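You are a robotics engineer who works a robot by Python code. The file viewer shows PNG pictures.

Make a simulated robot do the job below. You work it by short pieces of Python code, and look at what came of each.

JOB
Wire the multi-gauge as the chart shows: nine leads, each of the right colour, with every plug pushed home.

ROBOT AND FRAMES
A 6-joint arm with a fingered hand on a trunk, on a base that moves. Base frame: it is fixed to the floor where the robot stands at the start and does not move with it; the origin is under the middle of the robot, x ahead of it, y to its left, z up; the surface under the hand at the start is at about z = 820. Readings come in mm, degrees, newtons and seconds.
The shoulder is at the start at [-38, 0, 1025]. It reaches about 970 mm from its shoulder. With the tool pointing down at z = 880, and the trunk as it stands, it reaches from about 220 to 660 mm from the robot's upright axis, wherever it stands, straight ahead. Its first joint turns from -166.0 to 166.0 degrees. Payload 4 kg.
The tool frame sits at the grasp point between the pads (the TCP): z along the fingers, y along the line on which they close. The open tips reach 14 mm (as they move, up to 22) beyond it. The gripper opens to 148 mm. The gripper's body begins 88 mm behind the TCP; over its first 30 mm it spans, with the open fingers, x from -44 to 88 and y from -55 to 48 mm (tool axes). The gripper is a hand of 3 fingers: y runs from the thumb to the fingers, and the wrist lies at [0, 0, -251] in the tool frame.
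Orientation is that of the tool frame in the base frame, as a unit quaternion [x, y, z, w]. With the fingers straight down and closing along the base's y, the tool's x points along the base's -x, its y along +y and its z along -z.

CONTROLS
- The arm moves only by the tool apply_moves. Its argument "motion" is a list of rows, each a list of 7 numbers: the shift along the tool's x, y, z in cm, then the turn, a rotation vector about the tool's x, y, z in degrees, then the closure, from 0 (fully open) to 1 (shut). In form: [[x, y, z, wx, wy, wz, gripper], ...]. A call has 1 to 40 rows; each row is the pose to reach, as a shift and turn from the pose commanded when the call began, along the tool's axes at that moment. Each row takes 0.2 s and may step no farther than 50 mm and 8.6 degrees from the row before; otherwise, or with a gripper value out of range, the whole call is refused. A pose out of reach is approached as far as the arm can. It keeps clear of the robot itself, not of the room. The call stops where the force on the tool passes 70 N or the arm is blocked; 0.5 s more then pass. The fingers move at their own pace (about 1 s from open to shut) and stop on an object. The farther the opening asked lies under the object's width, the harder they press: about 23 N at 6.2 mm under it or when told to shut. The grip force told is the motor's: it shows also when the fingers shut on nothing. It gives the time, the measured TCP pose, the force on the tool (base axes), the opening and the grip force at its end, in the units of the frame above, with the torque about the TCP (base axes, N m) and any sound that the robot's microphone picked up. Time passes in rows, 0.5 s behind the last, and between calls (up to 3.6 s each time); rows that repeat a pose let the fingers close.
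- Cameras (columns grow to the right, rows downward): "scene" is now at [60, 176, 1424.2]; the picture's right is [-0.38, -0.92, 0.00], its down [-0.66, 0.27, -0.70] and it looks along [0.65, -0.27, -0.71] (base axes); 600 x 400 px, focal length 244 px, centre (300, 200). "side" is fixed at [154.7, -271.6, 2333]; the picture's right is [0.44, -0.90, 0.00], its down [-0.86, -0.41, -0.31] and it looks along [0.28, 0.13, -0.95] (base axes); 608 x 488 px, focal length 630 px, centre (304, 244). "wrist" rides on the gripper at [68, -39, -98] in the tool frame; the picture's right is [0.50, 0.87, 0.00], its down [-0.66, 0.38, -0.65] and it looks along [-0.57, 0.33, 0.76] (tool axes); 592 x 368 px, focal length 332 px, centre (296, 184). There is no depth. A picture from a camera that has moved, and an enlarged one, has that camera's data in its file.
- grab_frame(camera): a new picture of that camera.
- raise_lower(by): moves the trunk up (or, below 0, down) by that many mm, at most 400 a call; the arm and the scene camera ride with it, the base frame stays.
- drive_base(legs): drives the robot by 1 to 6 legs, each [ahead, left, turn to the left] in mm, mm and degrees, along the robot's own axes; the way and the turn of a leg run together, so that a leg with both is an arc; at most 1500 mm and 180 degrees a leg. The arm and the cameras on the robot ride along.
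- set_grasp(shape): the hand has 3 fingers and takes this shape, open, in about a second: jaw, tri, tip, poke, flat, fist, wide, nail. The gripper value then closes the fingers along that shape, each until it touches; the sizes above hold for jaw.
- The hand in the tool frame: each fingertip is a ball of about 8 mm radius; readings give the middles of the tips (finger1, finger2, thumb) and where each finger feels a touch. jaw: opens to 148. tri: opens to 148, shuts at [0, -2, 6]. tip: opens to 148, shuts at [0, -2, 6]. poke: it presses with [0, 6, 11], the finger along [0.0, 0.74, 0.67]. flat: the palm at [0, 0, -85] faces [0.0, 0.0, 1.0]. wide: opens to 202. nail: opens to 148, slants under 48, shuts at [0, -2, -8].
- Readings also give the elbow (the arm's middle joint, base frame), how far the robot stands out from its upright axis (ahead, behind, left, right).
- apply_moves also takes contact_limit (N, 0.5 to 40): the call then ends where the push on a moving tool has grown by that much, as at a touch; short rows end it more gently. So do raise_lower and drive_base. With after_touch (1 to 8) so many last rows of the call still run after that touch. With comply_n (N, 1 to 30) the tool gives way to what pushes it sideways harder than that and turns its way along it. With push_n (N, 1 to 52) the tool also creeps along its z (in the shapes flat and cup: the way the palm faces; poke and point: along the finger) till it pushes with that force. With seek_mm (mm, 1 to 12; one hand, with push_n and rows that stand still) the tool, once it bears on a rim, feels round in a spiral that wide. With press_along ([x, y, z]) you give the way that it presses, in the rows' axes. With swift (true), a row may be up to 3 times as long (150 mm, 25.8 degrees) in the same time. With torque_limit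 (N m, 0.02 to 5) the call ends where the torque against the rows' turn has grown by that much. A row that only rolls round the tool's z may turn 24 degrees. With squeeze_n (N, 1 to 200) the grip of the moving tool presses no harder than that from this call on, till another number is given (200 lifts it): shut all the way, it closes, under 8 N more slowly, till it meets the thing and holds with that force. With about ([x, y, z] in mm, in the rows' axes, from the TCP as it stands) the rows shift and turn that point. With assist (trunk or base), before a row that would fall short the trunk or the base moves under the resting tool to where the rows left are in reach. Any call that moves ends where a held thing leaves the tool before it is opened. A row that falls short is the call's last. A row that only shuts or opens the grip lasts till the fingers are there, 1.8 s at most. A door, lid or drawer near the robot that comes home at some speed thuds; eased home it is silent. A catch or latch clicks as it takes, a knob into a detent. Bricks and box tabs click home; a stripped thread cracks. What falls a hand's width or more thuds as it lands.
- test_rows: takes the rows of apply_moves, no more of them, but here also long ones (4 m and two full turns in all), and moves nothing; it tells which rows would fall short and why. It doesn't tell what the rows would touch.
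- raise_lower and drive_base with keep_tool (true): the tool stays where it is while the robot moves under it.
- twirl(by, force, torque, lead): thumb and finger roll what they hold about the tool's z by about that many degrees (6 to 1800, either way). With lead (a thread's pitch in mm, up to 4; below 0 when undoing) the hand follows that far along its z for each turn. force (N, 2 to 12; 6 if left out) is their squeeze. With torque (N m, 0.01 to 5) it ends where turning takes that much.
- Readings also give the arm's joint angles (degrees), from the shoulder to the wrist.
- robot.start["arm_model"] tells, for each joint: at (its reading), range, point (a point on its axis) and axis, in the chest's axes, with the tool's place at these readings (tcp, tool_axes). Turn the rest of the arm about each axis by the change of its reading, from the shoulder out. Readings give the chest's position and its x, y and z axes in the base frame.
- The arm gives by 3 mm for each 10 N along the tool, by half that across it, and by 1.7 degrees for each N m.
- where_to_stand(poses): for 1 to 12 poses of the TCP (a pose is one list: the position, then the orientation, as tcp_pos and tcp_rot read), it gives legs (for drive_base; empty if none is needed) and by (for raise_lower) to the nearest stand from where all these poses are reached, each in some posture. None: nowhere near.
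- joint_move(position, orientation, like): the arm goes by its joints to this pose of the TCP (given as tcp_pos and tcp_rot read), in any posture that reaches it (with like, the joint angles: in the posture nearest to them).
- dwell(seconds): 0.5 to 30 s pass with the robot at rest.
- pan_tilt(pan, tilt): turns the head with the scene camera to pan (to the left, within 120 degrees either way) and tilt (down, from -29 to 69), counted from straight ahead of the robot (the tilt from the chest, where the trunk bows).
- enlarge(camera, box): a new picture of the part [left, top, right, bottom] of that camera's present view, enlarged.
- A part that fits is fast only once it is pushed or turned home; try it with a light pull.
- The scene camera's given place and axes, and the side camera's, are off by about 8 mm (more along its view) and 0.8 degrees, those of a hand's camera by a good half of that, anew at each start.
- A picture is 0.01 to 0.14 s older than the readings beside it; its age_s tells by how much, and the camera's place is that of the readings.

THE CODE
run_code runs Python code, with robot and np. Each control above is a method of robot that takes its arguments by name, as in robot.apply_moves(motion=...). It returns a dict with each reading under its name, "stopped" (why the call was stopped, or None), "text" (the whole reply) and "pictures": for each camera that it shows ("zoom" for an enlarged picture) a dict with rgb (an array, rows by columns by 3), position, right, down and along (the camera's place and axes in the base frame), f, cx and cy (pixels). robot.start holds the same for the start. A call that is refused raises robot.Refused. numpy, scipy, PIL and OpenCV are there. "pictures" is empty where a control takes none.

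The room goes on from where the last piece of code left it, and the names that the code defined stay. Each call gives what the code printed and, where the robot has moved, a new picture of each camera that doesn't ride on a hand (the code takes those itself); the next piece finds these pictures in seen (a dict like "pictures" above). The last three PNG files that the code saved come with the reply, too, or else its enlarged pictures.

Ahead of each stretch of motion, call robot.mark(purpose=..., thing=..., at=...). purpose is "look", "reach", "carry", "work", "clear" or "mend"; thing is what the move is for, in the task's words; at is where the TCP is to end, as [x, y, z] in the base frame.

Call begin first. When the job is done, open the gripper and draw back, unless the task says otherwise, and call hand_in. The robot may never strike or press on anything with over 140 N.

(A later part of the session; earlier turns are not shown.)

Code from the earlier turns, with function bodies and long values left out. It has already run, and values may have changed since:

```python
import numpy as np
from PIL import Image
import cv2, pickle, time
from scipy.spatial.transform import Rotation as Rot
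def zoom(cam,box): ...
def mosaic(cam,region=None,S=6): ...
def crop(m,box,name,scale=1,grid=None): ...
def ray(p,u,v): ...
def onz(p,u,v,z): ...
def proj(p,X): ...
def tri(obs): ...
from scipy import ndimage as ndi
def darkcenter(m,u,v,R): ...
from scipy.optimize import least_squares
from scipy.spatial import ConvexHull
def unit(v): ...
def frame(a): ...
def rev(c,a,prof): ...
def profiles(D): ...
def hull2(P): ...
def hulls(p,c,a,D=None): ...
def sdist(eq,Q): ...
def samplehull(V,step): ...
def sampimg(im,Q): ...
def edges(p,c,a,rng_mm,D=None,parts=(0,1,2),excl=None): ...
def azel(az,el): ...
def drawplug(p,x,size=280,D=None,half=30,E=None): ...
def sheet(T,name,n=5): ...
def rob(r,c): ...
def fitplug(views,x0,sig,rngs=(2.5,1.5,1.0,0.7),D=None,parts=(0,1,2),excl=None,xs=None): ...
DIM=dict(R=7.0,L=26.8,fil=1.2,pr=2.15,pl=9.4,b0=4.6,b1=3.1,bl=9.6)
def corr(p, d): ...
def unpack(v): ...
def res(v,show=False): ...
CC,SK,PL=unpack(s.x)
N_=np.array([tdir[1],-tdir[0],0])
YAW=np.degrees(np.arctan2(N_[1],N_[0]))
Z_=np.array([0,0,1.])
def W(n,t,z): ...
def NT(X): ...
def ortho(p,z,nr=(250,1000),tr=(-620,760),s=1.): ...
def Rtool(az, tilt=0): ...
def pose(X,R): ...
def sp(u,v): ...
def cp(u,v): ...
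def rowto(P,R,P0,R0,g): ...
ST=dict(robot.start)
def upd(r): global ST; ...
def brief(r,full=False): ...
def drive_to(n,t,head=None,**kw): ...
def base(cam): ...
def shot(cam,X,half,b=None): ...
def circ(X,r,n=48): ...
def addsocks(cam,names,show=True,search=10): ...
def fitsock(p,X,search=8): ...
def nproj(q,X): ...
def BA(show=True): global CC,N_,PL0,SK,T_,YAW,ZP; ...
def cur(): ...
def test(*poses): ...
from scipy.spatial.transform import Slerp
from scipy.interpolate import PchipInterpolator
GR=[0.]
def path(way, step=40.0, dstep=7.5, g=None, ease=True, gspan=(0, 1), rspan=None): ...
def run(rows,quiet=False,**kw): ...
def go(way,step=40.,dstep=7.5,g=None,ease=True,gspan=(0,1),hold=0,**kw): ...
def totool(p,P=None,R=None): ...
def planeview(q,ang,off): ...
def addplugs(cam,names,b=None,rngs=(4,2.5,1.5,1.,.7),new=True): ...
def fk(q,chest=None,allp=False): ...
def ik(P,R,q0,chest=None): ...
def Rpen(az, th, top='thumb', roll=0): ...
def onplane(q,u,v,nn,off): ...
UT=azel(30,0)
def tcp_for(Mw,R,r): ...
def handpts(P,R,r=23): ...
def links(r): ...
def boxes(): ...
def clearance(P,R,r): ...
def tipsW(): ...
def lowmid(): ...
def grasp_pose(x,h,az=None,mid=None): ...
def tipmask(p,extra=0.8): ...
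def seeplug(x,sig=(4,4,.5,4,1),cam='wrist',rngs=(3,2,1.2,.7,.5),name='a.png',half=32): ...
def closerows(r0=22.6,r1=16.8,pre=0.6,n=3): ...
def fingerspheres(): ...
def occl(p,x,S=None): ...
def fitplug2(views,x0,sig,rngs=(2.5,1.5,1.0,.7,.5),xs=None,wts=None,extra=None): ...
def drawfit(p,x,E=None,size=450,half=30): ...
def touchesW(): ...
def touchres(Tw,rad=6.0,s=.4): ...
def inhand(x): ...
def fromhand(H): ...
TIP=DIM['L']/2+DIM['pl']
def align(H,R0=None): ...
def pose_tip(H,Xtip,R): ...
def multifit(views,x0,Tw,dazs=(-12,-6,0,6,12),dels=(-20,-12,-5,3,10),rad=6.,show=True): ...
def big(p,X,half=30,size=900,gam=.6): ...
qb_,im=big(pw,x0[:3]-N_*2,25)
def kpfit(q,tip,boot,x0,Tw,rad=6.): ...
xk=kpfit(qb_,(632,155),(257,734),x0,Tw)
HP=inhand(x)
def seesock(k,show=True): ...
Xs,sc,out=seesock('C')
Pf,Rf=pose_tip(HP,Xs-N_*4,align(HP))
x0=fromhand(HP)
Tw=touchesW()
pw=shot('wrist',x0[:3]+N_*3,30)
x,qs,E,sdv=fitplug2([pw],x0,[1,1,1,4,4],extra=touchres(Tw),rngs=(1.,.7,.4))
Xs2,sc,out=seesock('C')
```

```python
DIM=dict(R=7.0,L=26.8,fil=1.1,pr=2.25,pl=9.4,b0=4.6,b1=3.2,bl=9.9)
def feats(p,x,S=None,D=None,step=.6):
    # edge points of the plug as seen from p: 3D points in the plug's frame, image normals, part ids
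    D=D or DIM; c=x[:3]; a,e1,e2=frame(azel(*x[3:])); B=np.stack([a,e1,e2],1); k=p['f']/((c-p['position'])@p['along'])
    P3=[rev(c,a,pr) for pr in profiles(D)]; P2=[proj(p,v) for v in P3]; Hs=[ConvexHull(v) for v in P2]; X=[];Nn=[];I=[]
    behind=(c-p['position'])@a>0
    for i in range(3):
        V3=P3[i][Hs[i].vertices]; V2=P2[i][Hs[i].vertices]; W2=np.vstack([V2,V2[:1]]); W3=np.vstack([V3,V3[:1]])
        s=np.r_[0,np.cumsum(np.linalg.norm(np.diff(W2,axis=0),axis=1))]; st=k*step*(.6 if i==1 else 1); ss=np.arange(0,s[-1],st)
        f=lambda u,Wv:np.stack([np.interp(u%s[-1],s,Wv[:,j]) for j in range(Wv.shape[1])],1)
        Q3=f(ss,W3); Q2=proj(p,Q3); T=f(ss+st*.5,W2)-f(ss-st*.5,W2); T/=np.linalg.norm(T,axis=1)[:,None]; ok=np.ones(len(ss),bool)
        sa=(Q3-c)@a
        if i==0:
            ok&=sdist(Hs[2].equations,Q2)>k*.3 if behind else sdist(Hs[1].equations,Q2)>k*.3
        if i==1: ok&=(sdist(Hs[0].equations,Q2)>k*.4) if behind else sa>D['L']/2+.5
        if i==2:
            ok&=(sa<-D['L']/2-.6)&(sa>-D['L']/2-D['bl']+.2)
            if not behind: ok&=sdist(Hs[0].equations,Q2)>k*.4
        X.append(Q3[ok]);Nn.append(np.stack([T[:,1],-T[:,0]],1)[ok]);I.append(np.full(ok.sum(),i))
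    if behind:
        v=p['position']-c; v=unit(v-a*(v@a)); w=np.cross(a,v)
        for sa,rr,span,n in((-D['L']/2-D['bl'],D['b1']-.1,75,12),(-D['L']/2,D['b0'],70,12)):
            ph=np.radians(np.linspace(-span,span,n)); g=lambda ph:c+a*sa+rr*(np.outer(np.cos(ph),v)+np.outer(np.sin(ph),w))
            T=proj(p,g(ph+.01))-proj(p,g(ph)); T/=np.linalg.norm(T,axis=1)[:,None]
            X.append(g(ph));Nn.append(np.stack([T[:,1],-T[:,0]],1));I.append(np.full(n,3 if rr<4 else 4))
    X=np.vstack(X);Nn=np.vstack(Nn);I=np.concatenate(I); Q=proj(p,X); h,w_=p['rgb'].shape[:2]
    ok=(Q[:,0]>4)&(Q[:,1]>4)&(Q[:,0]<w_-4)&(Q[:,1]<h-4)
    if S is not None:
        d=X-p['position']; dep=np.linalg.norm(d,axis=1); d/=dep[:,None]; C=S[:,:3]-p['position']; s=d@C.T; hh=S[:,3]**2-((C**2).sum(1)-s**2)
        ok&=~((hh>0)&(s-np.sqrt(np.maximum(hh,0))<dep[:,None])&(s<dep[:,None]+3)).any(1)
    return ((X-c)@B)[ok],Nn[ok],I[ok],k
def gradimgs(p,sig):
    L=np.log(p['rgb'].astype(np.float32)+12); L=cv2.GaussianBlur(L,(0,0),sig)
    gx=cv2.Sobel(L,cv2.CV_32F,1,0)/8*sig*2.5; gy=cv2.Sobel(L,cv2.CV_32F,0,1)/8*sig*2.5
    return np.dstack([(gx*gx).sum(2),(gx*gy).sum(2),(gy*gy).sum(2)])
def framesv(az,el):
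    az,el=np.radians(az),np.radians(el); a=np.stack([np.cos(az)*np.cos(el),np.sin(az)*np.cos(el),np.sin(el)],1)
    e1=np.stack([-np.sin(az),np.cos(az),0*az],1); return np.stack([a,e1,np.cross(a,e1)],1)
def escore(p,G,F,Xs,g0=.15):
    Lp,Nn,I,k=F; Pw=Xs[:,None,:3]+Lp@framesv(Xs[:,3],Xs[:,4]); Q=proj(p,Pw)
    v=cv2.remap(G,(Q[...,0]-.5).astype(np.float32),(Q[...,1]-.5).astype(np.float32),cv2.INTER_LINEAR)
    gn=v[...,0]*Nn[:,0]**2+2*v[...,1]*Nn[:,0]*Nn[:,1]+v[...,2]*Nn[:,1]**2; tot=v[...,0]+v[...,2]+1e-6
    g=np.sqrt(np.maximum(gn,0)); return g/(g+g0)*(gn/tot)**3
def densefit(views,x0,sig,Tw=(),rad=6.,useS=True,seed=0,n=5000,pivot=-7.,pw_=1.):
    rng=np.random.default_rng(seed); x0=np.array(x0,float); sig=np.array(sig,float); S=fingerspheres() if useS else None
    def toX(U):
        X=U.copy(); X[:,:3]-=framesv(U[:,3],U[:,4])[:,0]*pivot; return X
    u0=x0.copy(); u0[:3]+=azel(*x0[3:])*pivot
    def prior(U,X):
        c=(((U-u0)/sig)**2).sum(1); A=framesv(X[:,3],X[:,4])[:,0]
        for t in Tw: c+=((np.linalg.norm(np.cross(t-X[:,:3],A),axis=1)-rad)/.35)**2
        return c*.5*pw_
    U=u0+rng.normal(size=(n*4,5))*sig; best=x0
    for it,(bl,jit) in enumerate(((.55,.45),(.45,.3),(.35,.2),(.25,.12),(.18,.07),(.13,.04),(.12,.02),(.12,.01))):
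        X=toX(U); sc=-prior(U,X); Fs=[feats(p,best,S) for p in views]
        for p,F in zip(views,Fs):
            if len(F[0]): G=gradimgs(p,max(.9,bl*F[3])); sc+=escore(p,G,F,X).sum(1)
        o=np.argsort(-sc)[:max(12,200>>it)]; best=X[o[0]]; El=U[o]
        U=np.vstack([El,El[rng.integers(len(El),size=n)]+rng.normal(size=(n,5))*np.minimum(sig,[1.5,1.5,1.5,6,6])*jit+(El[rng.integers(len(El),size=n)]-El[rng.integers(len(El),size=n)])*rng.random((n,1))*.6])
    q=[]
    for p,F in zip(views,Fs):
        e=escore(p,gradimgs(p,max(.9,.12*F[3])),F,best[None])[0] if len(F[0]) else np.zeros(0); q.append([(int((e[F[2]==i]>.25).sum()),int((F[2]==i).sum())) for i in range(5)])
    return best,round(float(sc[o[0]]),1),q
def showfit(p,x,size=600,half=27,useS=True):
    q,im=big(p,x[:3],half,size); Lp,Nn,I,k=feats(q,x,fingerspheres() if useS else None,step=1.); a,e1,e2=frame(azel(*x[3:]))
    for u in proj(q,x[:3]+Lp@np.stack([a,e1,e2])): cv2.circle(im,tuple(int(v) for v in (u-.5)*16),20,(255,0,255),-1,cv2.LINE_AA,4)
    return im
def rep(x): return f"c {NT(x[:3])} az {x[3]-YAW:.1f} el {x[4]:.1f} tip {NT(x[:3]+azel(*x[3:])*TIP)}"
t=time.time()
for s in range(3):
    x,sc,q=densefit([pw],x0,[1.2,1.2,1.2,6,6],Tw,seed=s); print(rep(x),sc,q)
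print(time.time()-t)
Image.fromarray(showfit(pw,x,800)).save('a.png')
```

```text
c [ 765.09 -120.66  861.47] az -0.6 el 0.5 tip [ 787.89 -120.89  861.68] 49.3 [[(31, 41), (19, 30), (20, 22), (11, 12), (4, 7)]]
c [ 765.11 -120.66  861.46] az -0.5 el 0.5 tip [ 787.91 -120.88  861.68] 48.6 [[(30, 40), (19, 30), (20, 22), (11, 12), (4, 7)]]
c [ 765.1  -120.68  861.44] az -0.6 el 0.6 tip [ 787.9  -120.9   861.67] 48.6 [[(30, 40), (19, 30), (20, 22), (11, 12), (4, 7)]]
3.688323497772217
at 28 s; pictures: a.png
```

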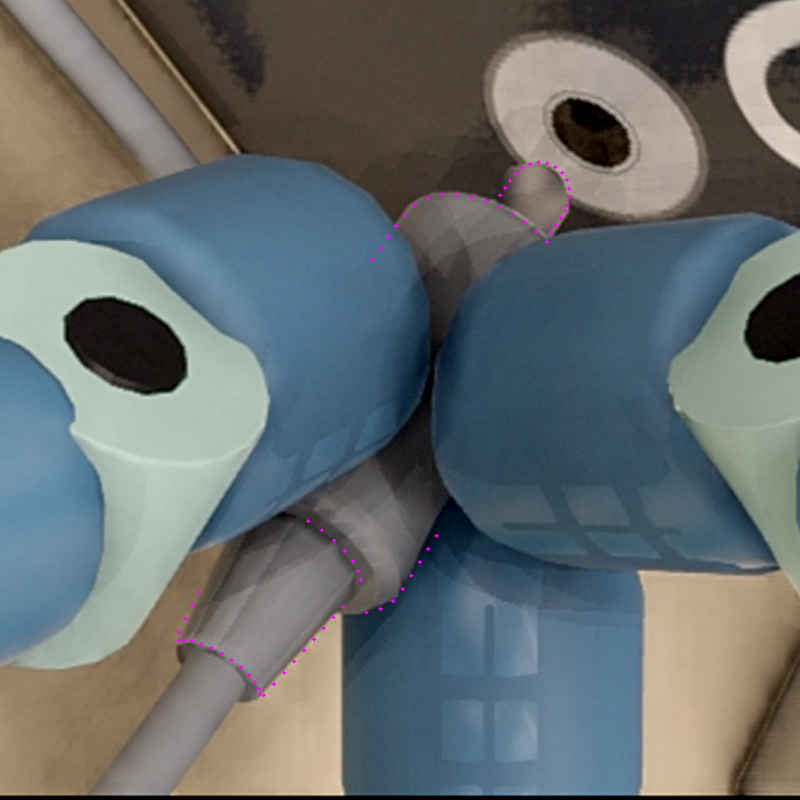

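```python
robot.mark(purpose='work',thing='grey lead, plug into amplifier C',at=list(map(float,cur()[0]+N_*14)))
P,R=cur(); tip=x[:3]+azel(*x[3:])*TIP; d=Xs2-tip; lat=d-N_*(d@N_); print(NT(d))
HP=inhand(x)
rows=[rowto(P+lat+N_*s,R,P,R,1.) for s in np.arange(1.5,16.1,1.5)]
r=run(rows,contact_limit=6); brief(r,True)
x0=fromhand(HP); Tw=touchesW(); pw=shot('wrist',x0[:3]+N_*3,30)
x,sc,q=densefit([pw],x0,[2,2,1.5,6,6],Tw); print(rep(x),sc,q)
Image.fromarray(showfit(pw,x,800)).save('a.png')
```

```text
[3.96 0.1  1.31]
t 29.5 ntz [ 766.6  -117.72  873.5 ] F(ntz) [ 0.72 -0.45 -0.6 ] gap 1.9 gf 0.0 stop stopped in row 7: the held thing left the tool; the commanded pose is now the measured one
time_s: 29.5
tcp_pos: [721.4, -284.8, 873.5]
tcp_rot: [0.863, 0.126, 0.453, 0.183]
wrist_force: [0.6, -0.6, -0.6]
moment: [-0.02, -0.01, 0.0]
finger_gap: 1.9
gripper_force: 0.0
shape: jaw
fingertips: [[8.2, 5.0, 6.0], [-7.6, 4.2, 6.3], [-0.2, -9.1, 5.3]]
joint angles: [12.5, 41.5, 0.0, 124.0, -13.7, -52.1, 63.6]
elbow: [444.1, -191.1, 1341.7]
joints allow a turn about the tool's z of: [100.0, -230.0]
trunk travel left (down, up): [-275.0, 42.0]
robot x, y, heading: [190.1, -71.6, -12.9]
stands out: [586.0, 278.0, 358.0, 260.0]
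chest position: [135.6, -60.4, 1128.4]
chest axes: [[0.9661, -0.2215, -0.1325], [0.2235, 0.9747, 0.0], [0.1292, -0.0296, 0.9912]]
head pan, tilt: [-22.6, 45.3]
stopped in row 7: the held thing left the tool; the commanded pose is now the measured one
c [ 771.69 -118.61  862.55] az -5.7 el -1.7 tip [ 794.36 -120.87  861.86] 18.2 [[(8, 28), (10, 13), (15, 15), (0, 8), (3, 4)]]
at 30 s; pictures: scene, side, a.png
```

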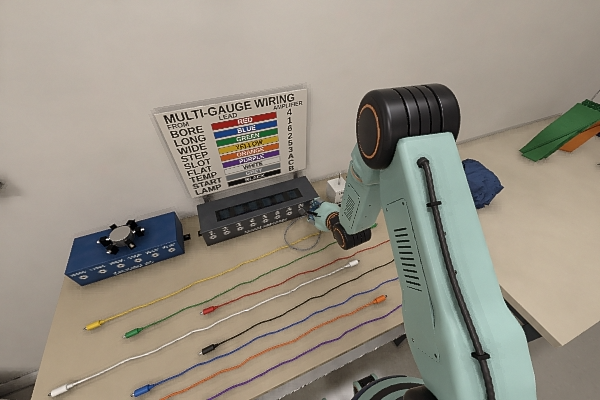

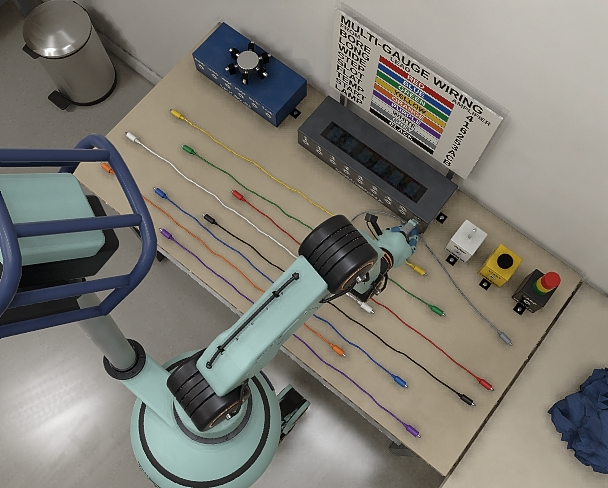

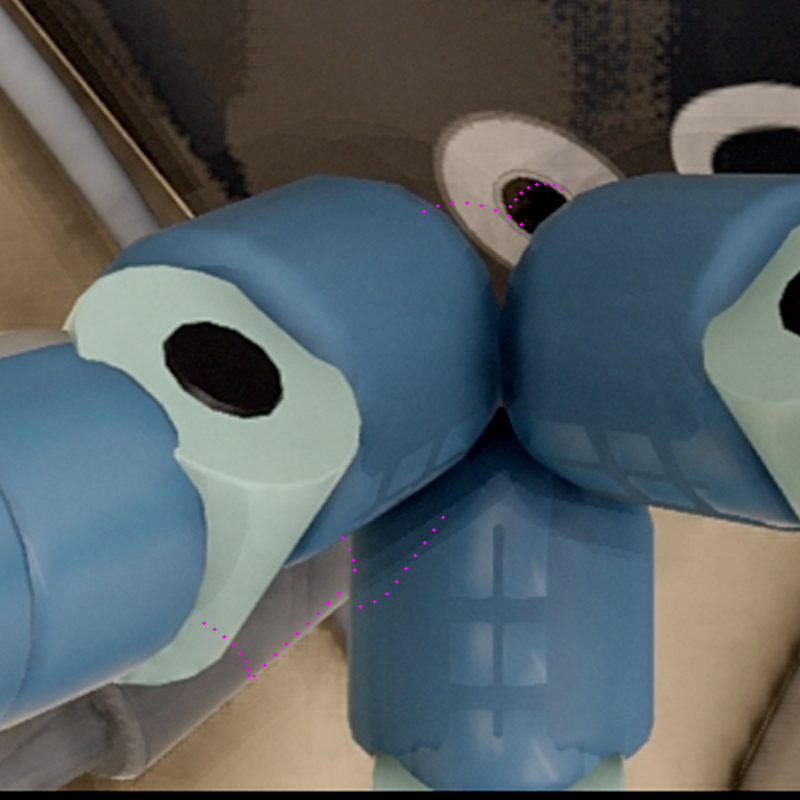

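```python
Image.fromarray(zoom('wrist',[60,60,460,310])['rgb']).save('w.png')
Image.fromarray(shot('scene',cur()[0]-Z_*25,70)['rgb']).save('a.png')
Image.fromarray(shot('side',cur()[0]-Z_*25,90)['rgb']).save('b.png')
```

```text
at 31 s; pictures: w.png, a.png, b.png
```

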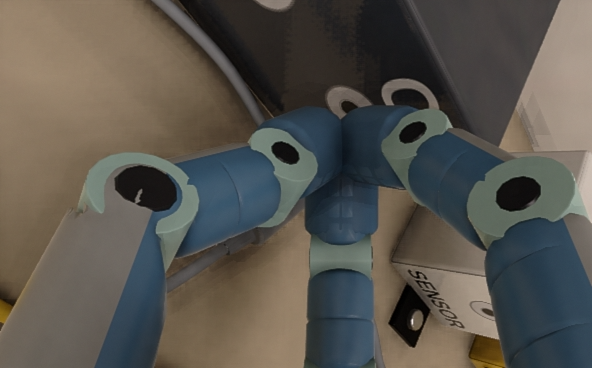

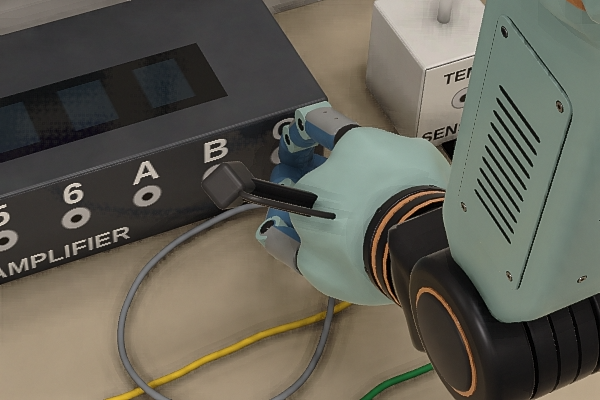

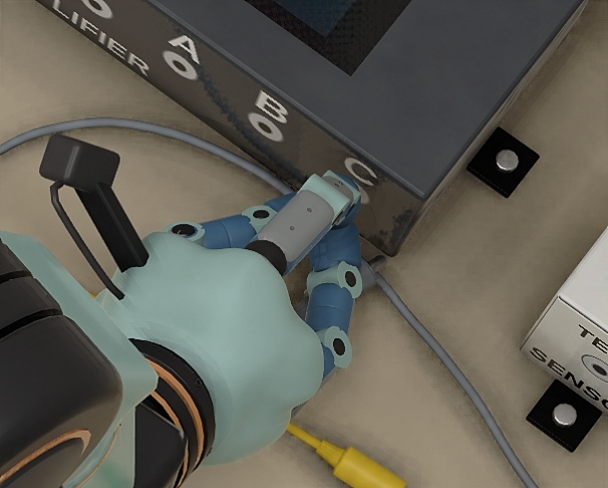

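```python
print('wanted',NT(Pf),'reached 758.16 -119.84 871.0')
pd=shot('side',cur()[0]-Z_*25,90); pw=corr(zoom('wrist',[60,60,460,310]),CC['wrist'])
print(NT(onz(pd,380,265,830)),NT(onz(pd,305,308,828)),NT(onz(pw,226,247,828)),NT(onz(pw,262,232,828)))
print('rot err',np.degrees(Rot.from_matrix(cur()[1]@Rf.T).as_rotvec()))
Image.fromarray(shot('side',W(775,-145,830),35)['rgb']).save('b.png')
Image.fromarray(shot('wrist',W(765,-135,830),35)['rgb']).save('w.png')
```

```text
wanted [ 757.55 -120.11  873.47] reached 758.16 -119.84 871.0
[ 784.99 -146.2   830.  ] [ 750.81 -132.66  828.  ] [ 744.92 -132.56  828.  ] [ 757.09 -140.96  828.  ]
rot err [-0.15  0.43  0.18]
at 31 s; pictures: b.png, w.png
```

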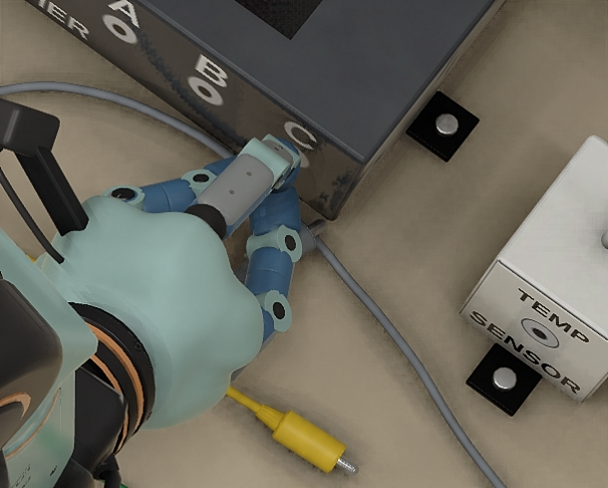

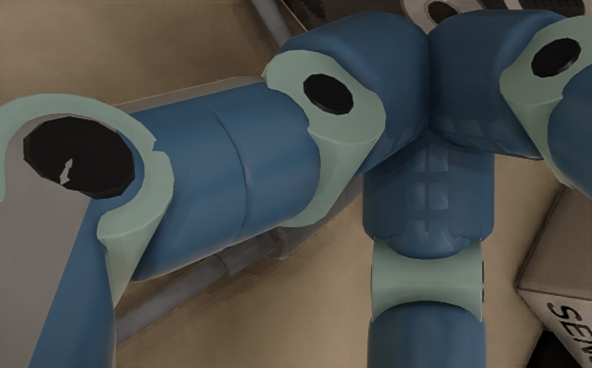

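```python
CMD=list(cur()); LOG=[]
def rowpose(row,P0,R0): return P0+R0@np.array(row[:3])*10,R0@Rot.from_rotvec(np.radians(row[3:6])).as_matrix()
def path(way,step=40.,dstep=7.5,g=None,ease=True,gspan=(0,1)):
    P0,R0=CMD; Ps=np.array([P0]+[w[0] for w in way]); Rs=[R0]+[w[1] for w in way]
    ang=np.array([np.degrees(Rot.from_matrix(a.T@b).magnitude()) for a,b in zip(Rs,Rs[1:])])
    d=np.maximum(np.linalg.norm(np.diff(Ps,axis=0),axis=1)/step,ang/dstep)+1e-6; s=np.r_[0,np.cumsum(d)]
    f=PchipInterpolator(s,Ps) if len(way)>1 else (lambda x:Ps[0]+np.outer(x/s[-1],Ps[1]-Ps[0]))
    sl=Slerp(s,Rot.from_matrix(np.array(Rs))); u=np.linspace(0,s[-1],400); X=f(u); Q=sl(u)
    c=np.r_[0,np.cumsum(np.maximum(np.linalg.norm(np.diff(X,axis=0),axis=1)/step,np.degrees((Q[:-1].inv()*Q[1:]).magnitude())/dstep)+1e-9)]
    L=c[-1]
    if ease and L>2.5:
        n=max(4,int(np.ceil(L-1.85))+4); w=np.r_[.35,.7,np.ones(n-4),.6,.2]
    else: n=max(1,int(np.ceil(L-1e-3))); w=np.ones(n)
    cs=np.cumsum(w)/w.sum()*L; uu=np.clip(np.interp(cs,c,u),0,s[-1])
    g0=GR[0]; g=g0 if g is None else g
    gs=np.interp(np.arange(1,n+1)/n,gspan,[g0,g])
    return [rowto(P,R,P0,R0,gg) for P,R,gg in zip(f(uu),sl(uu).as_matrix(),gs)]
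import re
def run(rows,quiet=False,**kw):
    P0,R0=CMD; ST.pop('touch',None); r=upd(robot.apply_moves(motion=rows,**kw)); GR[0]=rows[-1][6]; st=r['stopped']; P,R=cur()
    if st is None and 'push_n' not in kw and 'comply_n' not in kw: CMD[:]=rowpose(rows[-1],P0,R0)
    elif st and "on the row's line" in st:
        i=int(re.search(r'row (\d+)',st).group(1))-1; B=rowpose(rows[i],P0,R0); A=rowpose(rows[i-1],P0,R0) if i else (P0,R0); d=unit(B[0]-A[0])
        CMD[:]=[B[0]+d*((P-B[0])@d),B[1]]; GR[0]=rows[i][6]
    else: CMD[:]=[P,R]
    e=NT(P-CMD[0]); er=NT(np.degrees(Rot.from_matrix(R@CMD[1].T).as_rotvec())); LOG.append((r['time_s'],NT(P),e,er,st))
    if not quiet: print('t',r['time_s'],'ntz',NT(P),'err',e,er,'F',NT(r['wrist_force']),'gap',r['finger_gap'],'gf',r['gripper_force'],'stop',(st or '')[:70], r.get('sound',''))
    return r
def gval(r): return float(1-2*(r-8)/148.2)
A=W(787,-147,829); B=W(745,-132.5,828); a=unit((A-B)*[1,1,0]); xg=np.r_[A-a*22,np.degrees(np.arctan2(a[1],a[0])),0]; xg[2]=ZP
MID=np.array([-9.6,-5.4,5.7]); PINCH=6.5
P,R=grasp_pose(xg,17,mid=MID); P=P-a*20; print(clearance(P,R,21),clearance(*grasp_pose(xg,2,mid=MID),21))
robot.mark(purpose='mend',thing='grey lead, fallen plug',at=list(map(float,grasp_pose(xg,2,mid=MID)[0])))
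r=go([(CMD[0]-N_*14,CMD[1]),(P,R)],step=12,dstep=5,g=gval(21.5),gspan=(.3,1)); print(ST['fingertips'])
pw=shot('wrist',xg[:3],34)
x,sc,q=densefit([pw],xg,[3,3,1,6,4],pivot=0); print(rep(x),sc,q)
Image.fromarray(showfit(pw,x,800,32)).save('a.png')
```

```text
{'table': (np.float64(14.3), 21)} {'amp': (np.float64(6.8), 0), 'table': (np.float64(-0.7), 21)}
t 32.9 ntz [ 739.65 -133.18  858.5 ] err [-1.7  -2.07  0.44] [ 0.3   0.15 -0.12] F [-0.17 -0.14  0.  ] gap 26.9 gf 0.0 stop  
[[18.8, 10.5, 6.2], [-19.8, 10.9, 5.8], [0.3, -22.0, 5.6]]
c [ 767.53 -140.54  829.02] az -18.1 el 4.0 tip [ 789.15 -147.59  830.6 ] 70.1 [[(85, 96), (26, 30), (6, 6), (0, 0), (1, 4)]]
at 33 s; pictures: scene, side, a.png
```

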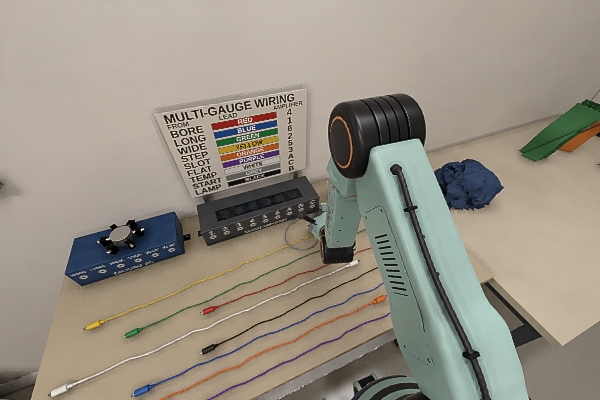

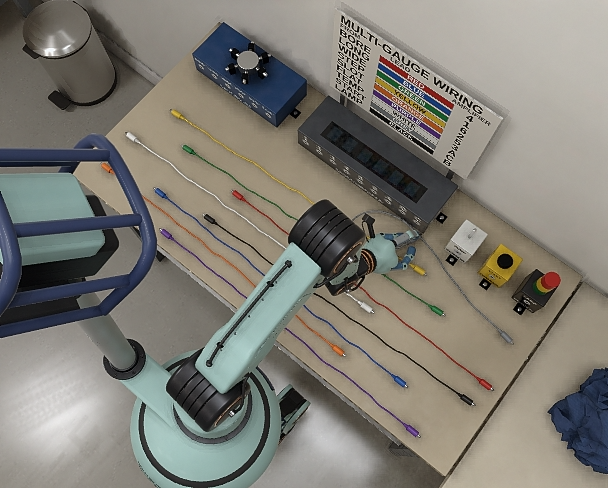

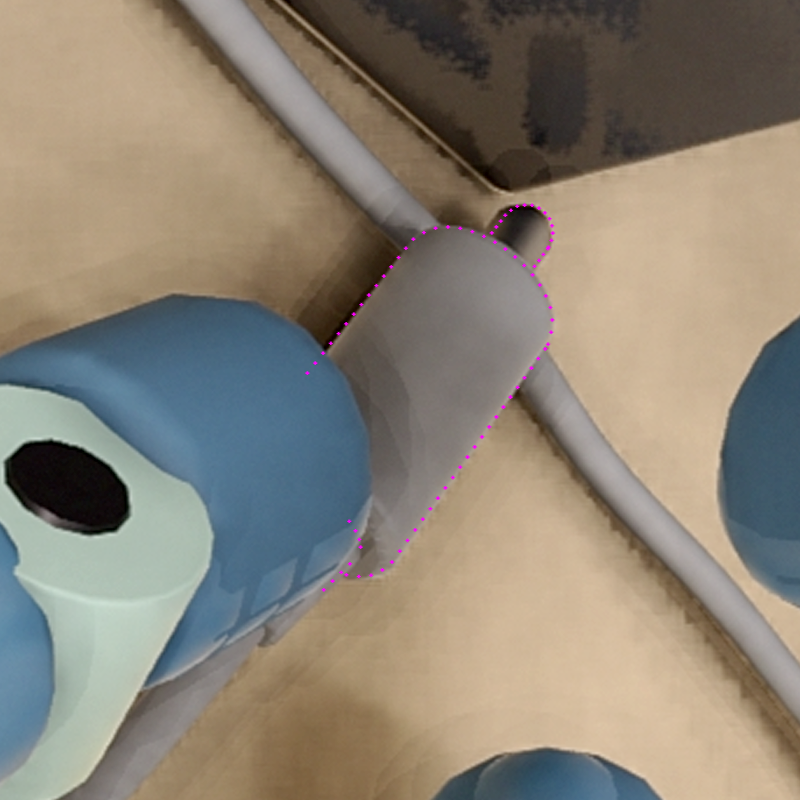

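```python
def plugh(x): return (x[:3]-azel(*x[3:])*(DIM['L']/2-PINCH))[2]-ZP
xg=x.copy(); P,R=grasp_pose(xg,0.0); e=cur()[0]-CMD[0]
r=go([(P+Z_*7-e,R)],step=10)
P=P-(cur()[0]-CMD[0])*[1,1,0]
r=go([(P-Z_*1.5,R)],step=1.5,ease=False,contact_limit=3); print(ST.get('touch'),ST['fingertips'],[NT(t) for t in tipsW()])
pw=shot('wrist',xg[:3],30)
x,sc,q=densefit([pw],xg,[1.5,1.5,1,3,3],pivot=0); print(rep(x),sc,q)
a,e1,e2=frame(azel(x[3],0)); print('low mid rel. plug',[round(float((tipsW()[1:].mean(0)-x[:3])@v),1) for v in(a,e1,e2)])
Image.fromarray(showfit(pw,x,900,27)).save('a.png'); pw_clean=pw; x_clean=x
```

```text
t 33.8 ntz [ 761.87 -137.05  848.1 ] err [-1.46 -0.57  0.31] [ 0.37  0.07 -0.13] F [0.2  0.04 1.  ] gap 27.2 gf 0.0 stop  
t 35.3 ntz [ 761.72 -138.21  841.2 ] err [-1.37 -0.24  1.46] [ 0.32 -0.06 -0.  ] F [0.03 0.31 3.7 ] gap 27.3 gf 0.1 stop  
[None, [-25.5, 9.6, 11.2], [-5.4, -23.2, 14.9]] [[18.8, 10.5, 6.2], [-18.4, 11.6, 6.0], [0.0, -20.7, 5.9]] [array([ 777.14, -143.01,  856.74]), array([ 755.89, -156.48,  829.31]), array([ 767.23, -121.08,  829.39])]
c [ 766.67 -138.85  829.11] az -16.3 el 4.3 tip [ 788.49 -145.23  830.81] 100.5 [[(84, 92), (23, 33), (31, 32), (9, 12), (6, 12)]]
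low mid rel. plug [-4.9, -1.4, 0.2]
at 35 s; pictures: scene, side, a.png
```

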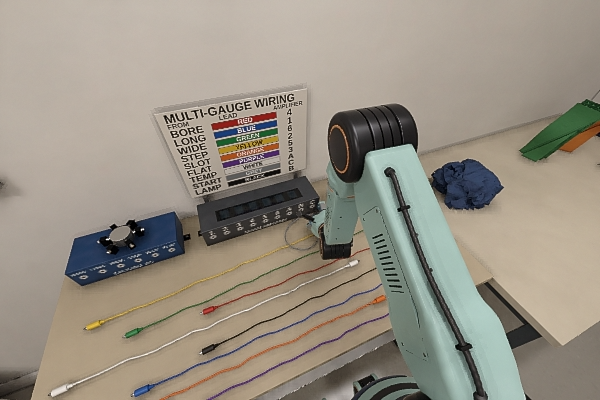

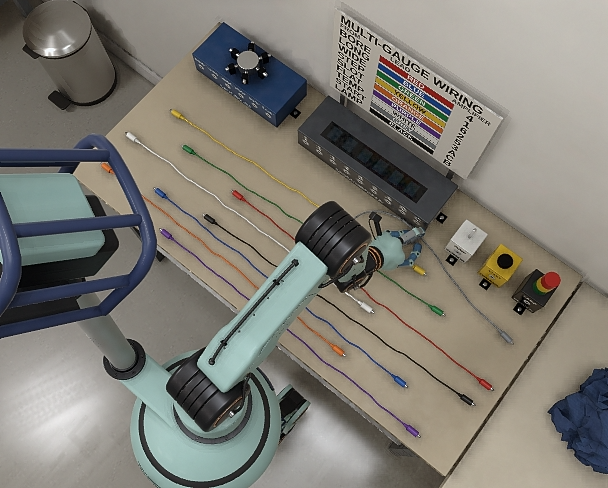

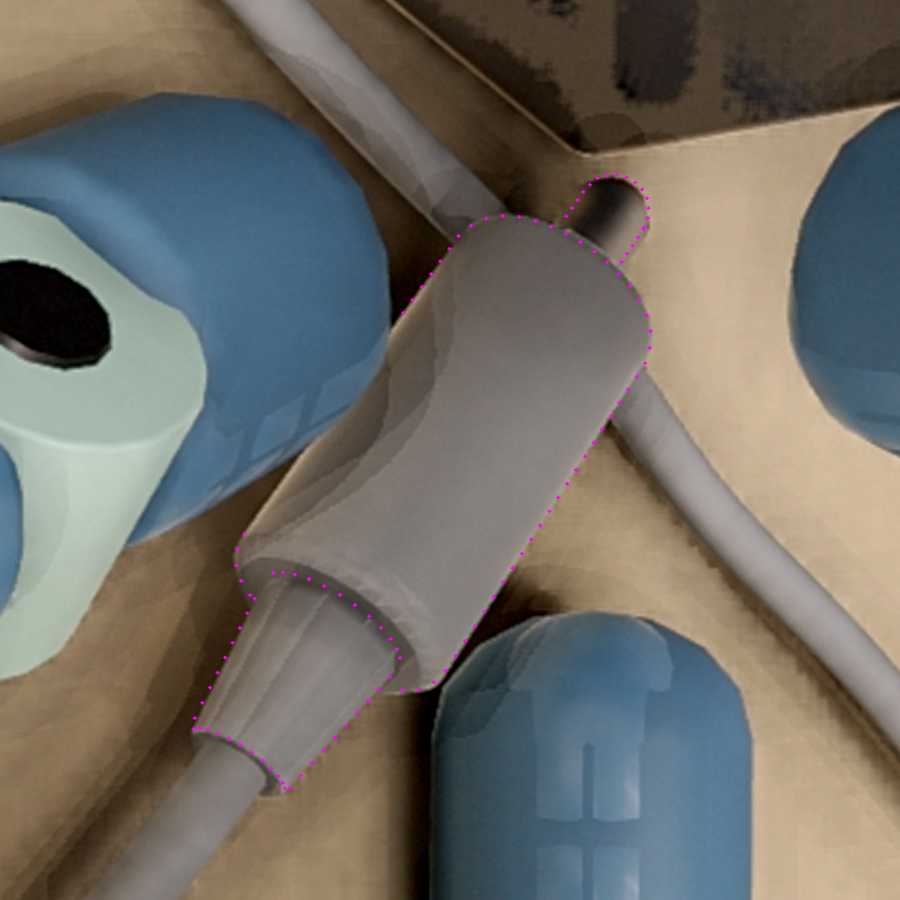

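```python
def closerows(r0,r1=13.5,shift=np.zeros(3),n=3):
    P,R=CMD; rows=[]
    for f in np.linspace(0,1,n+1)[1:]:
        r=r0+(r1-r0)*f; d=-UT*0.5*(r0-r)+R.T@shift*min(1,f*2)
        rows.append([*map(float,d/10),0,0,0,gval(r)])
    return rows+[rows[-1][:6]+[1.0]]
def gripinfo():
    P,R=cur(); t=np.array(ST['fingertips']); lat=np.array([.5,-.866,0]); up=np.array([.75,.433,-.5]); fw=np.array([.433,.25,.866]); B=np.stack([fw,lat,up],1)
    print(' tips(fw,left,up)',(t@B).round(1).tolist(),'sep',round(float((t[2]-t[1])@lat),1),'touch',[None if v is None else (np.array(v)@B).round(1).tolist() for v in ST.get('touch',[])],'gf',ST['gripper_force'])
r=run(closerows(21.2,shift=e1*1.2-a*1.0),squeeze_n=7); gripinfo()
def seeheld(x0,sig=(1.5,1.5,1.5,6,6),name='a.png',rad=6.3):
    Tw=touchesW(); pw=shot('wrist',x0[:3]+azel(*x0[3:])*2,28)
    x,sc,q=densefit([pw],x0,sig,Tw[-2:],rad=rad); P,R=cur(); B=np.stack([[.433,.25,.866],[.5,-.866,0],[.75,.433,-.5]],1); H=inhand(x)
    print(' plug',rep(x),sc,q,'in hand',H[0]@B,np.degrees(H[1]@B)[1:])
    if name: Image.fromarray(showfit(pw,x,700)).save(name)
    return x
x=seeheld(x,name='a.png'); HP=inhand(x)
robot.mark(purpose='carry',thing='grey lead, plug to amplifier C',at=list(map(float,SK['C']-N_*30+Z_*10)))
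Pf,Rf=pose_tip(HP,W(786,-120.5,862.5),align(HP))
r=go([(CMD[0]+Z_*12-N_*4,CMD[1]),(Pf-N_*6+Z_*0,Rf),(Pf,Rf)],step=9,dstep=4); gripinfo()
x=seeheld(fromhand(HP),name='b.png'); Xs,sc,out=seesock('C')
```

```text
t 36.8 ntz [ 759.37 -138.23  837.1 ] err [-1.27 -2.29  0.7 ] [ 0.32 -0.06 -0.  ] F [0.61 0.04 2.7 ] gap 18.7 gf 6.9 stop  
 tips(fw,left,up) [[7.2, 0.5, 7.9], [1.0, -13.1, -6.1], [0.1, 11.6, -7.9]] sep 24.7 touch [None, [1.0, -8.5, -8.0], [1.7, 6.7, -11.1]] gf 6.9
 plug c [ 764.67 -140.88  828.67] az -15.6 el 2.9 tip [ 786.61 -146.98  829.84] 54.1 [[(36, 47), (22, 25), (27, 28), (9, 12), (9, 9)]] in hand [ 5.87 -0.91 -8.42] [2.52 2.96]
t 38.9 ntz [ 756.2 -120.7  872.2] err [-1.62 -1.36  0.99] [ 0.25 -0.04 -0.31] F [ 0.5   0.52 -1.2 ] gap 15.1 gf 2.7 stop  
 tips(fw,left,up) [[8.7, -0.3, 8.1], [2.3, -13.2, -7.1], [1.2, 12.4, -8.3]] sep 25.5 touch [None, [2.2, -8.1, -9.8], [0.9, 6.2, -11.3]] gf 2.7
 plug c [ 764.21 -120.99  860.64] az 1.9 el 2.3 tip [ 786.98 -120.22  861.54] 51.0 [[(45, 54), (19, 34), (20, 24), (11, 12), (4, 7)]] in hand [  8.6    0.07 -11.14] [4.77 5.18]
socket C [ 791.86 -119.05  862.04] d [0.91 0.08] 0.96 [-0.91 -0.08  3.23  1.  ] [-1.12 -0.53  8.24  1.  ]
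at 39 s; pictures: scene, side, a.png, b.png
```

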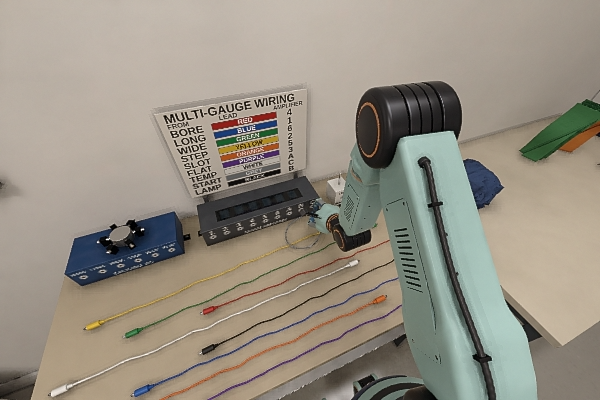

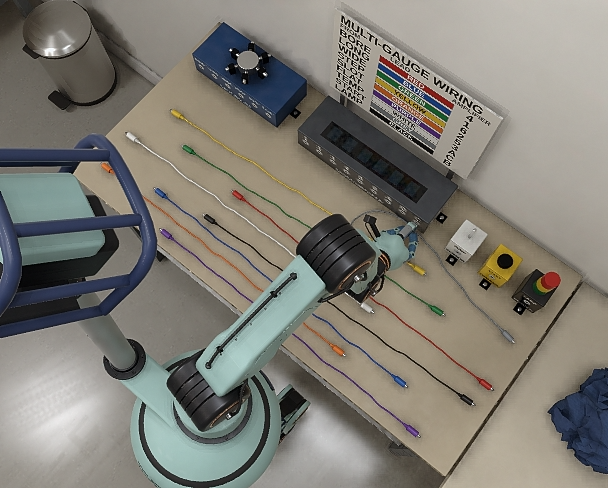

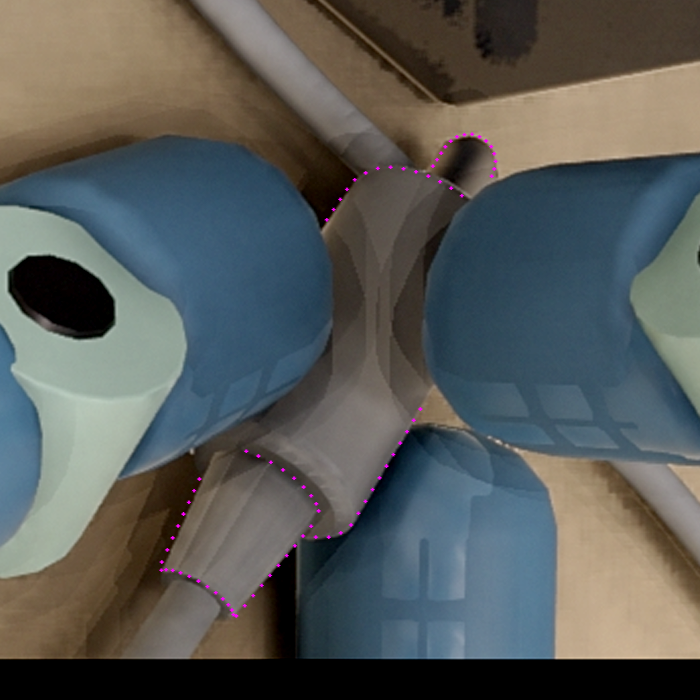

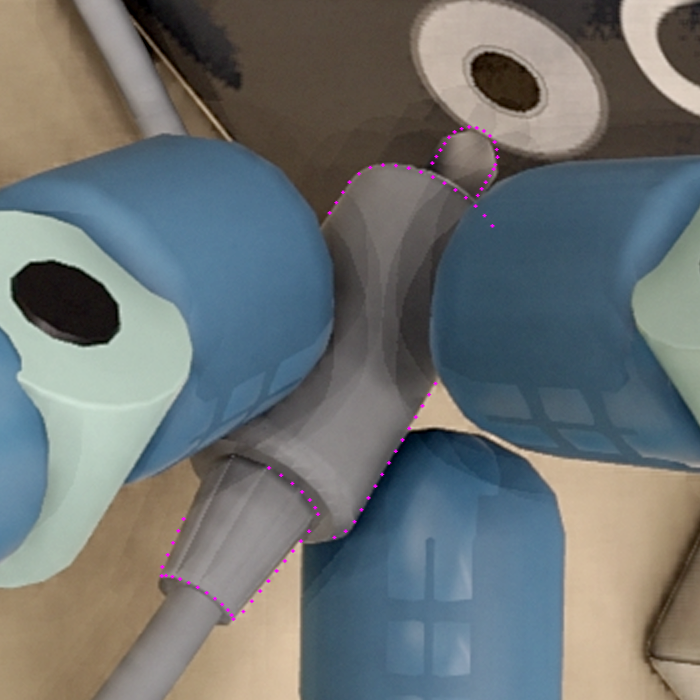

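```python
def densefit(views,x0,sig,Tw=(),rad=6.,useS=True,seed=0,n=5000,pivot=-7.,mid=None):
    rng=np.random.default_rng(seed); x0=np.array(x0,float); sig=np.array(sig,float); S=fingerspheres() if useS else None
    def toX(U):
        X=U.copy(); X[:,:3]-=framesv(U[:,3],U[:,4])[:,0]*pivot; return X
    u0=x0.copy(); u0[:3]+=azel(*x0[3:])*pivot
    def prior(U,X):
        c=(((U-u0)/sig)**2).sum(1); A=framesv(X[:,3],X[:,4])[:,0]
        for t in Tw: c+=((np.linalg.norm(np.cross(t-X[:,:3],A),axis=1)-rad)/.35)**2
        if mid is not None: c+=(np.linalg.norm(np.cross(mid[0]-X[:,:3],A),axis=1)/mid[1])**2
        return c*.5
    U=u0+rng.normal(size=(n*4,5))*sig; best=x0
    for it,(bl,jit) in enumerate(((.55,.45),(.45,.3),(.35,.2),(.25,.12),(.18,.07),(.13,.04),(.12,.02),(.12,.01))):
        X=toX(U); sc=-prior(U,X); Fs=[feats(p,best,S) for p in views]
        for p,F in zip(views,Fs):
            if len(F[0]): G=gradimgs(p,max(.9,bl*F[3])); sc+=escore(p,G,F,X).sum(1)
        o=np.argsort(-sc)[:max(12,200>>it)]; best=X[o[0]]; El=U[o]
        U=np.vstack([El,El[rng.integers(len(El),size=n)]+rng.normal(size=(n,5))*np.minimum(sig,[1.5,1.5,1.5,6,6])*jit+(El[rng.integers(len(El),size=n)]-El[rng.integers(len(El),size=n)])*rng.random((n,1))*.6])
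    q=[]
    for p,F in zip(views,Fs):
        e=escore(p,gradimgs(p,max(.9,.12*F[3])),F,best[None])[0] if len(F[0]) else np.zeros(0); q.append([(int((e[F[2]==i]>.25).sum()),int((F[2]==i).sum())) for i in range(5)])
    return best,round(float(sc[o[0]]),1),q
BH=np.stack([[.433,.25,.866],[.5,-.866,0],[.75,.433,-.5]],1)
def seeheld(x0,sig=(1.5,1.5,1.5,5,5),name='a.png'):
    tc=ST.get('touch',[None]*3); P,R=cur(); pw=shot('wrist',x0[:3]+azel(*x0[3:])*2,28); mid=None; Tw=()
    if tc[1] is not None and tc[2] is not None:
        A,B=P+R@np.array(tc[1]),P+R@np.array(tc[2]); mid=((A+B)/2,.3)
    x,sc,q=densefit([pw],x0,sig,Tw,mid=mid); H=inhand(x)
    print(' plug',rep(x),sc,q,'in hand',H[0]@BH,np.degrees(H[1]@BH)[1:])
    if name: Image.fromarray(showfit(pw,x,700)).save(name)
    return x
x=seeheld(x,name=None); HP=inhand(x)
tip=x[:3]+azel(*x[3:])*TIP; d=Xs-N_*1.5-tip; print(NT(d))
robot.mark(purpose='work',thing='grey lead, plug into amplifier C',at=list(map(float,cur()[0]+N_*14)))
r=go([(CMD[0]+d,CMD[1])],step=1.5,ease=False,squeeze_n=10); gripinfo()
x=seeheld(fromhand(HP),name='b.png'); Xs,sc,out=seesock('C'); print('to go',NT(Xs-x[:3]-azel(*x[3:])*TIP))
```

```text
plug c [ 764.45 -120.83  860.96] az -0.1 el -0.4 tip [ 787.25 -120.85  860.8 ] 59.9 [[(48, 56), (17, 31), (22, 23), (0, 12), (7, 7)]] in hand [  8.81   0.24 -10.81] [2.77 2.53]
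[3.12 1.81 1.24]
t 39.8 ntz [ 759.89 -118.43  873.7 ] err [-1.05 -0.89  1.25] [ 0.15 -0.13 -0.35] F [ 0.1   0.02 -1.4 ] gap 13.4 gf 4.5 stop  
 tips(fw,left,up) [[7.1, -1.4, 6.2], [2.6, -14.1, -4.1], [1.6, 12.7, -9.2]] sep 26.8 touch [None, [2.6, -7.7, -7.7], [1.4, 5.9, -10.0]] gf 4.5
 plug c [ 766.76 -120.32  864.98] az 1.3 el -0.0 tip [ 789.55 -119.8   864.97] 56.7 [[(41, 49), (16, 32), (26, 30), (10, 12), (5, 12)]] in hand [ 7.38 -1.56 -8.36] [4.18 2.78]
socket C [ 791.86 -120.89  861.18] d [-0.93 -0.77] 0.68 [0.93 0.77 3.24 0.74] [0.69 0.29 8.29 0.81]
to go [ 2.31 -1.09 -3.78]
at 40 s; pictures: scene, side, b.png
```

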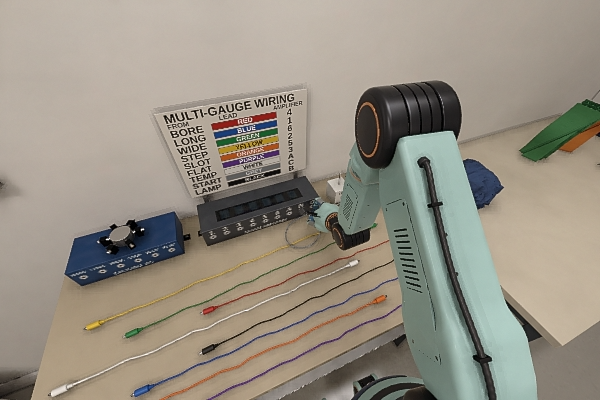

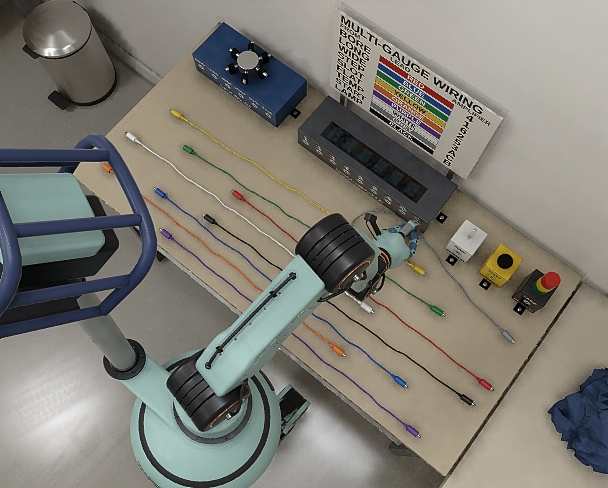

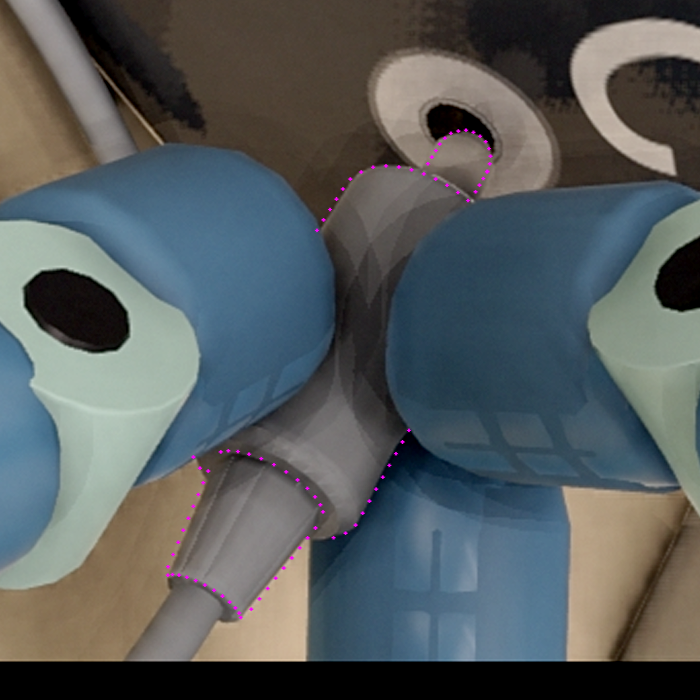

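```python
S_clean=None
def edgefit(p,x,S,rg=.35,D=None):
    Lp,Nn,I,k=feats(p,x,S,D,step=.35); B=framesv(x[3:4],x[4:5])[0]; Q=proj(p,x[:3]+Lp@B)
    s=np.linspace(-rg,rg,41)*k; im=np.log(p['rgb'].astype(np.float32)+12); im=cv2.GaussianBlur(im,(0,0),.8); Tn=np.stack([-Nn[:,1],Nn[:,0]],1); Sg=0
    for o in(-.12,0,.12): Sg=Sg+sampimg(im,Q[:,None]+Tn[:,None]*o*k+Nn[:,None]*s[None,:,None])/3
    g=np.linalg.norm(ndi.gaussian_filter1d(Sg,2,axis=1,order=1,mode='nearest'),axis=2)/(s[1]-s[0]); j=g.argmax(1); ok=(j>1)&(j<39)&(g.max(1)>.025)
    return Lp[ok],Nn[ok],I[ok],(Q+Nn*s[j][:,None])[ok],k
Lp,Nn,I,Qe,k=edgefit(pw_clean,x_clean,None,.5); B=framesv(x_clean[3:4],x_clean[4:5])[0]
d=((Qe-proj(pw_clean,x_clean[:3]+Lp@B))*Nn).sum(1)/k
q,im=big(pw_clean,x_clean[:3],24,1100)
for u in Qe:
    v=np.array([(u[0]-pw_clean['cx'])/pw_clean['f']*q['f']+q['cx'],(u[1]-pw_clean['cy'])/pw_clean['f']*q['f']+q['cy']]); cv2.circle(im,tuple(int(w) for w in (v-.5)*16),16,(0,255,0),-1,cv2.LINE_AA,4)
for u in proj(q,x_clean[:3]+Lp@B): cv2.circle(im,tuple(int(w) for w in (u-.5)*16),16,(255,0,255),-1,cv2.LINE_AA,4)
Image.fromarray(im).save('a.png')
for i in range(5): print(i,np.round(Lp[I==i][::4,0],0),np.round(d[I==i][::4],2))
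```

```text
0 [ 12.  11.   9.   8.   6.   5.   3.   1.  -0.  -2.  -3.  -5.  -6.  -8.  -9. -11. -12. -13. -13. -13. -13. -12. -11. -10.  -8.  -7.  -5.  -4.  -2.  -1.   1.
   3.   4.   6.   7.   9.  10.  12.  12.  13.  13.  13.  13.  13.  13.  13.  13.  13.  13.  12.] [-0.3  -0.05 -0.03 -0.03  0.    0.05  0.03  0.05  0.08  0.03  0.08  0.05  0.1   0.1   0.1   0.13  0.12  0.18  0.33  0.22  0.05  0.07  0.05  0.07  0.05  0.05
 -0.07 -0.37 -0.2  -0.42  0.4  -0.42  0.    0.05  0.02  0.   -0.02 -0.18  0.1   0.08  0.08  0.12  0.15  0.38  0.13  0.17  0.18  0.08  0.   -0.1 ]
1 [21. 20. 18. 17. 18. 19. 20. 21. 22. 22. 22. 22. 22. 21.] [ 0.33  0.38  0.35  0.3  -0.4  -0.4  -0.28  0.08 -0.13 -0.23 -0.23 -0.2  -0.18 -0.07]
2 [-23. -22. -20. -19. -18. -16. -15. -14. -16. -17. -19. -20. -21. -23.] [-0.2  -0.18 -0.18 -0.15 -0.15 -0.1  -0.12 -0.05 -0.02 -0.02 -0.08 -0.1  -0.08 -0.1 ]
3 [-23. -23. -23.] [ 0.1  -0.08 -0.1 ]
4 [-13. -13. -13.] [-0.35 -0.4  -0.35]
at 40 s; pictures: a.png
```

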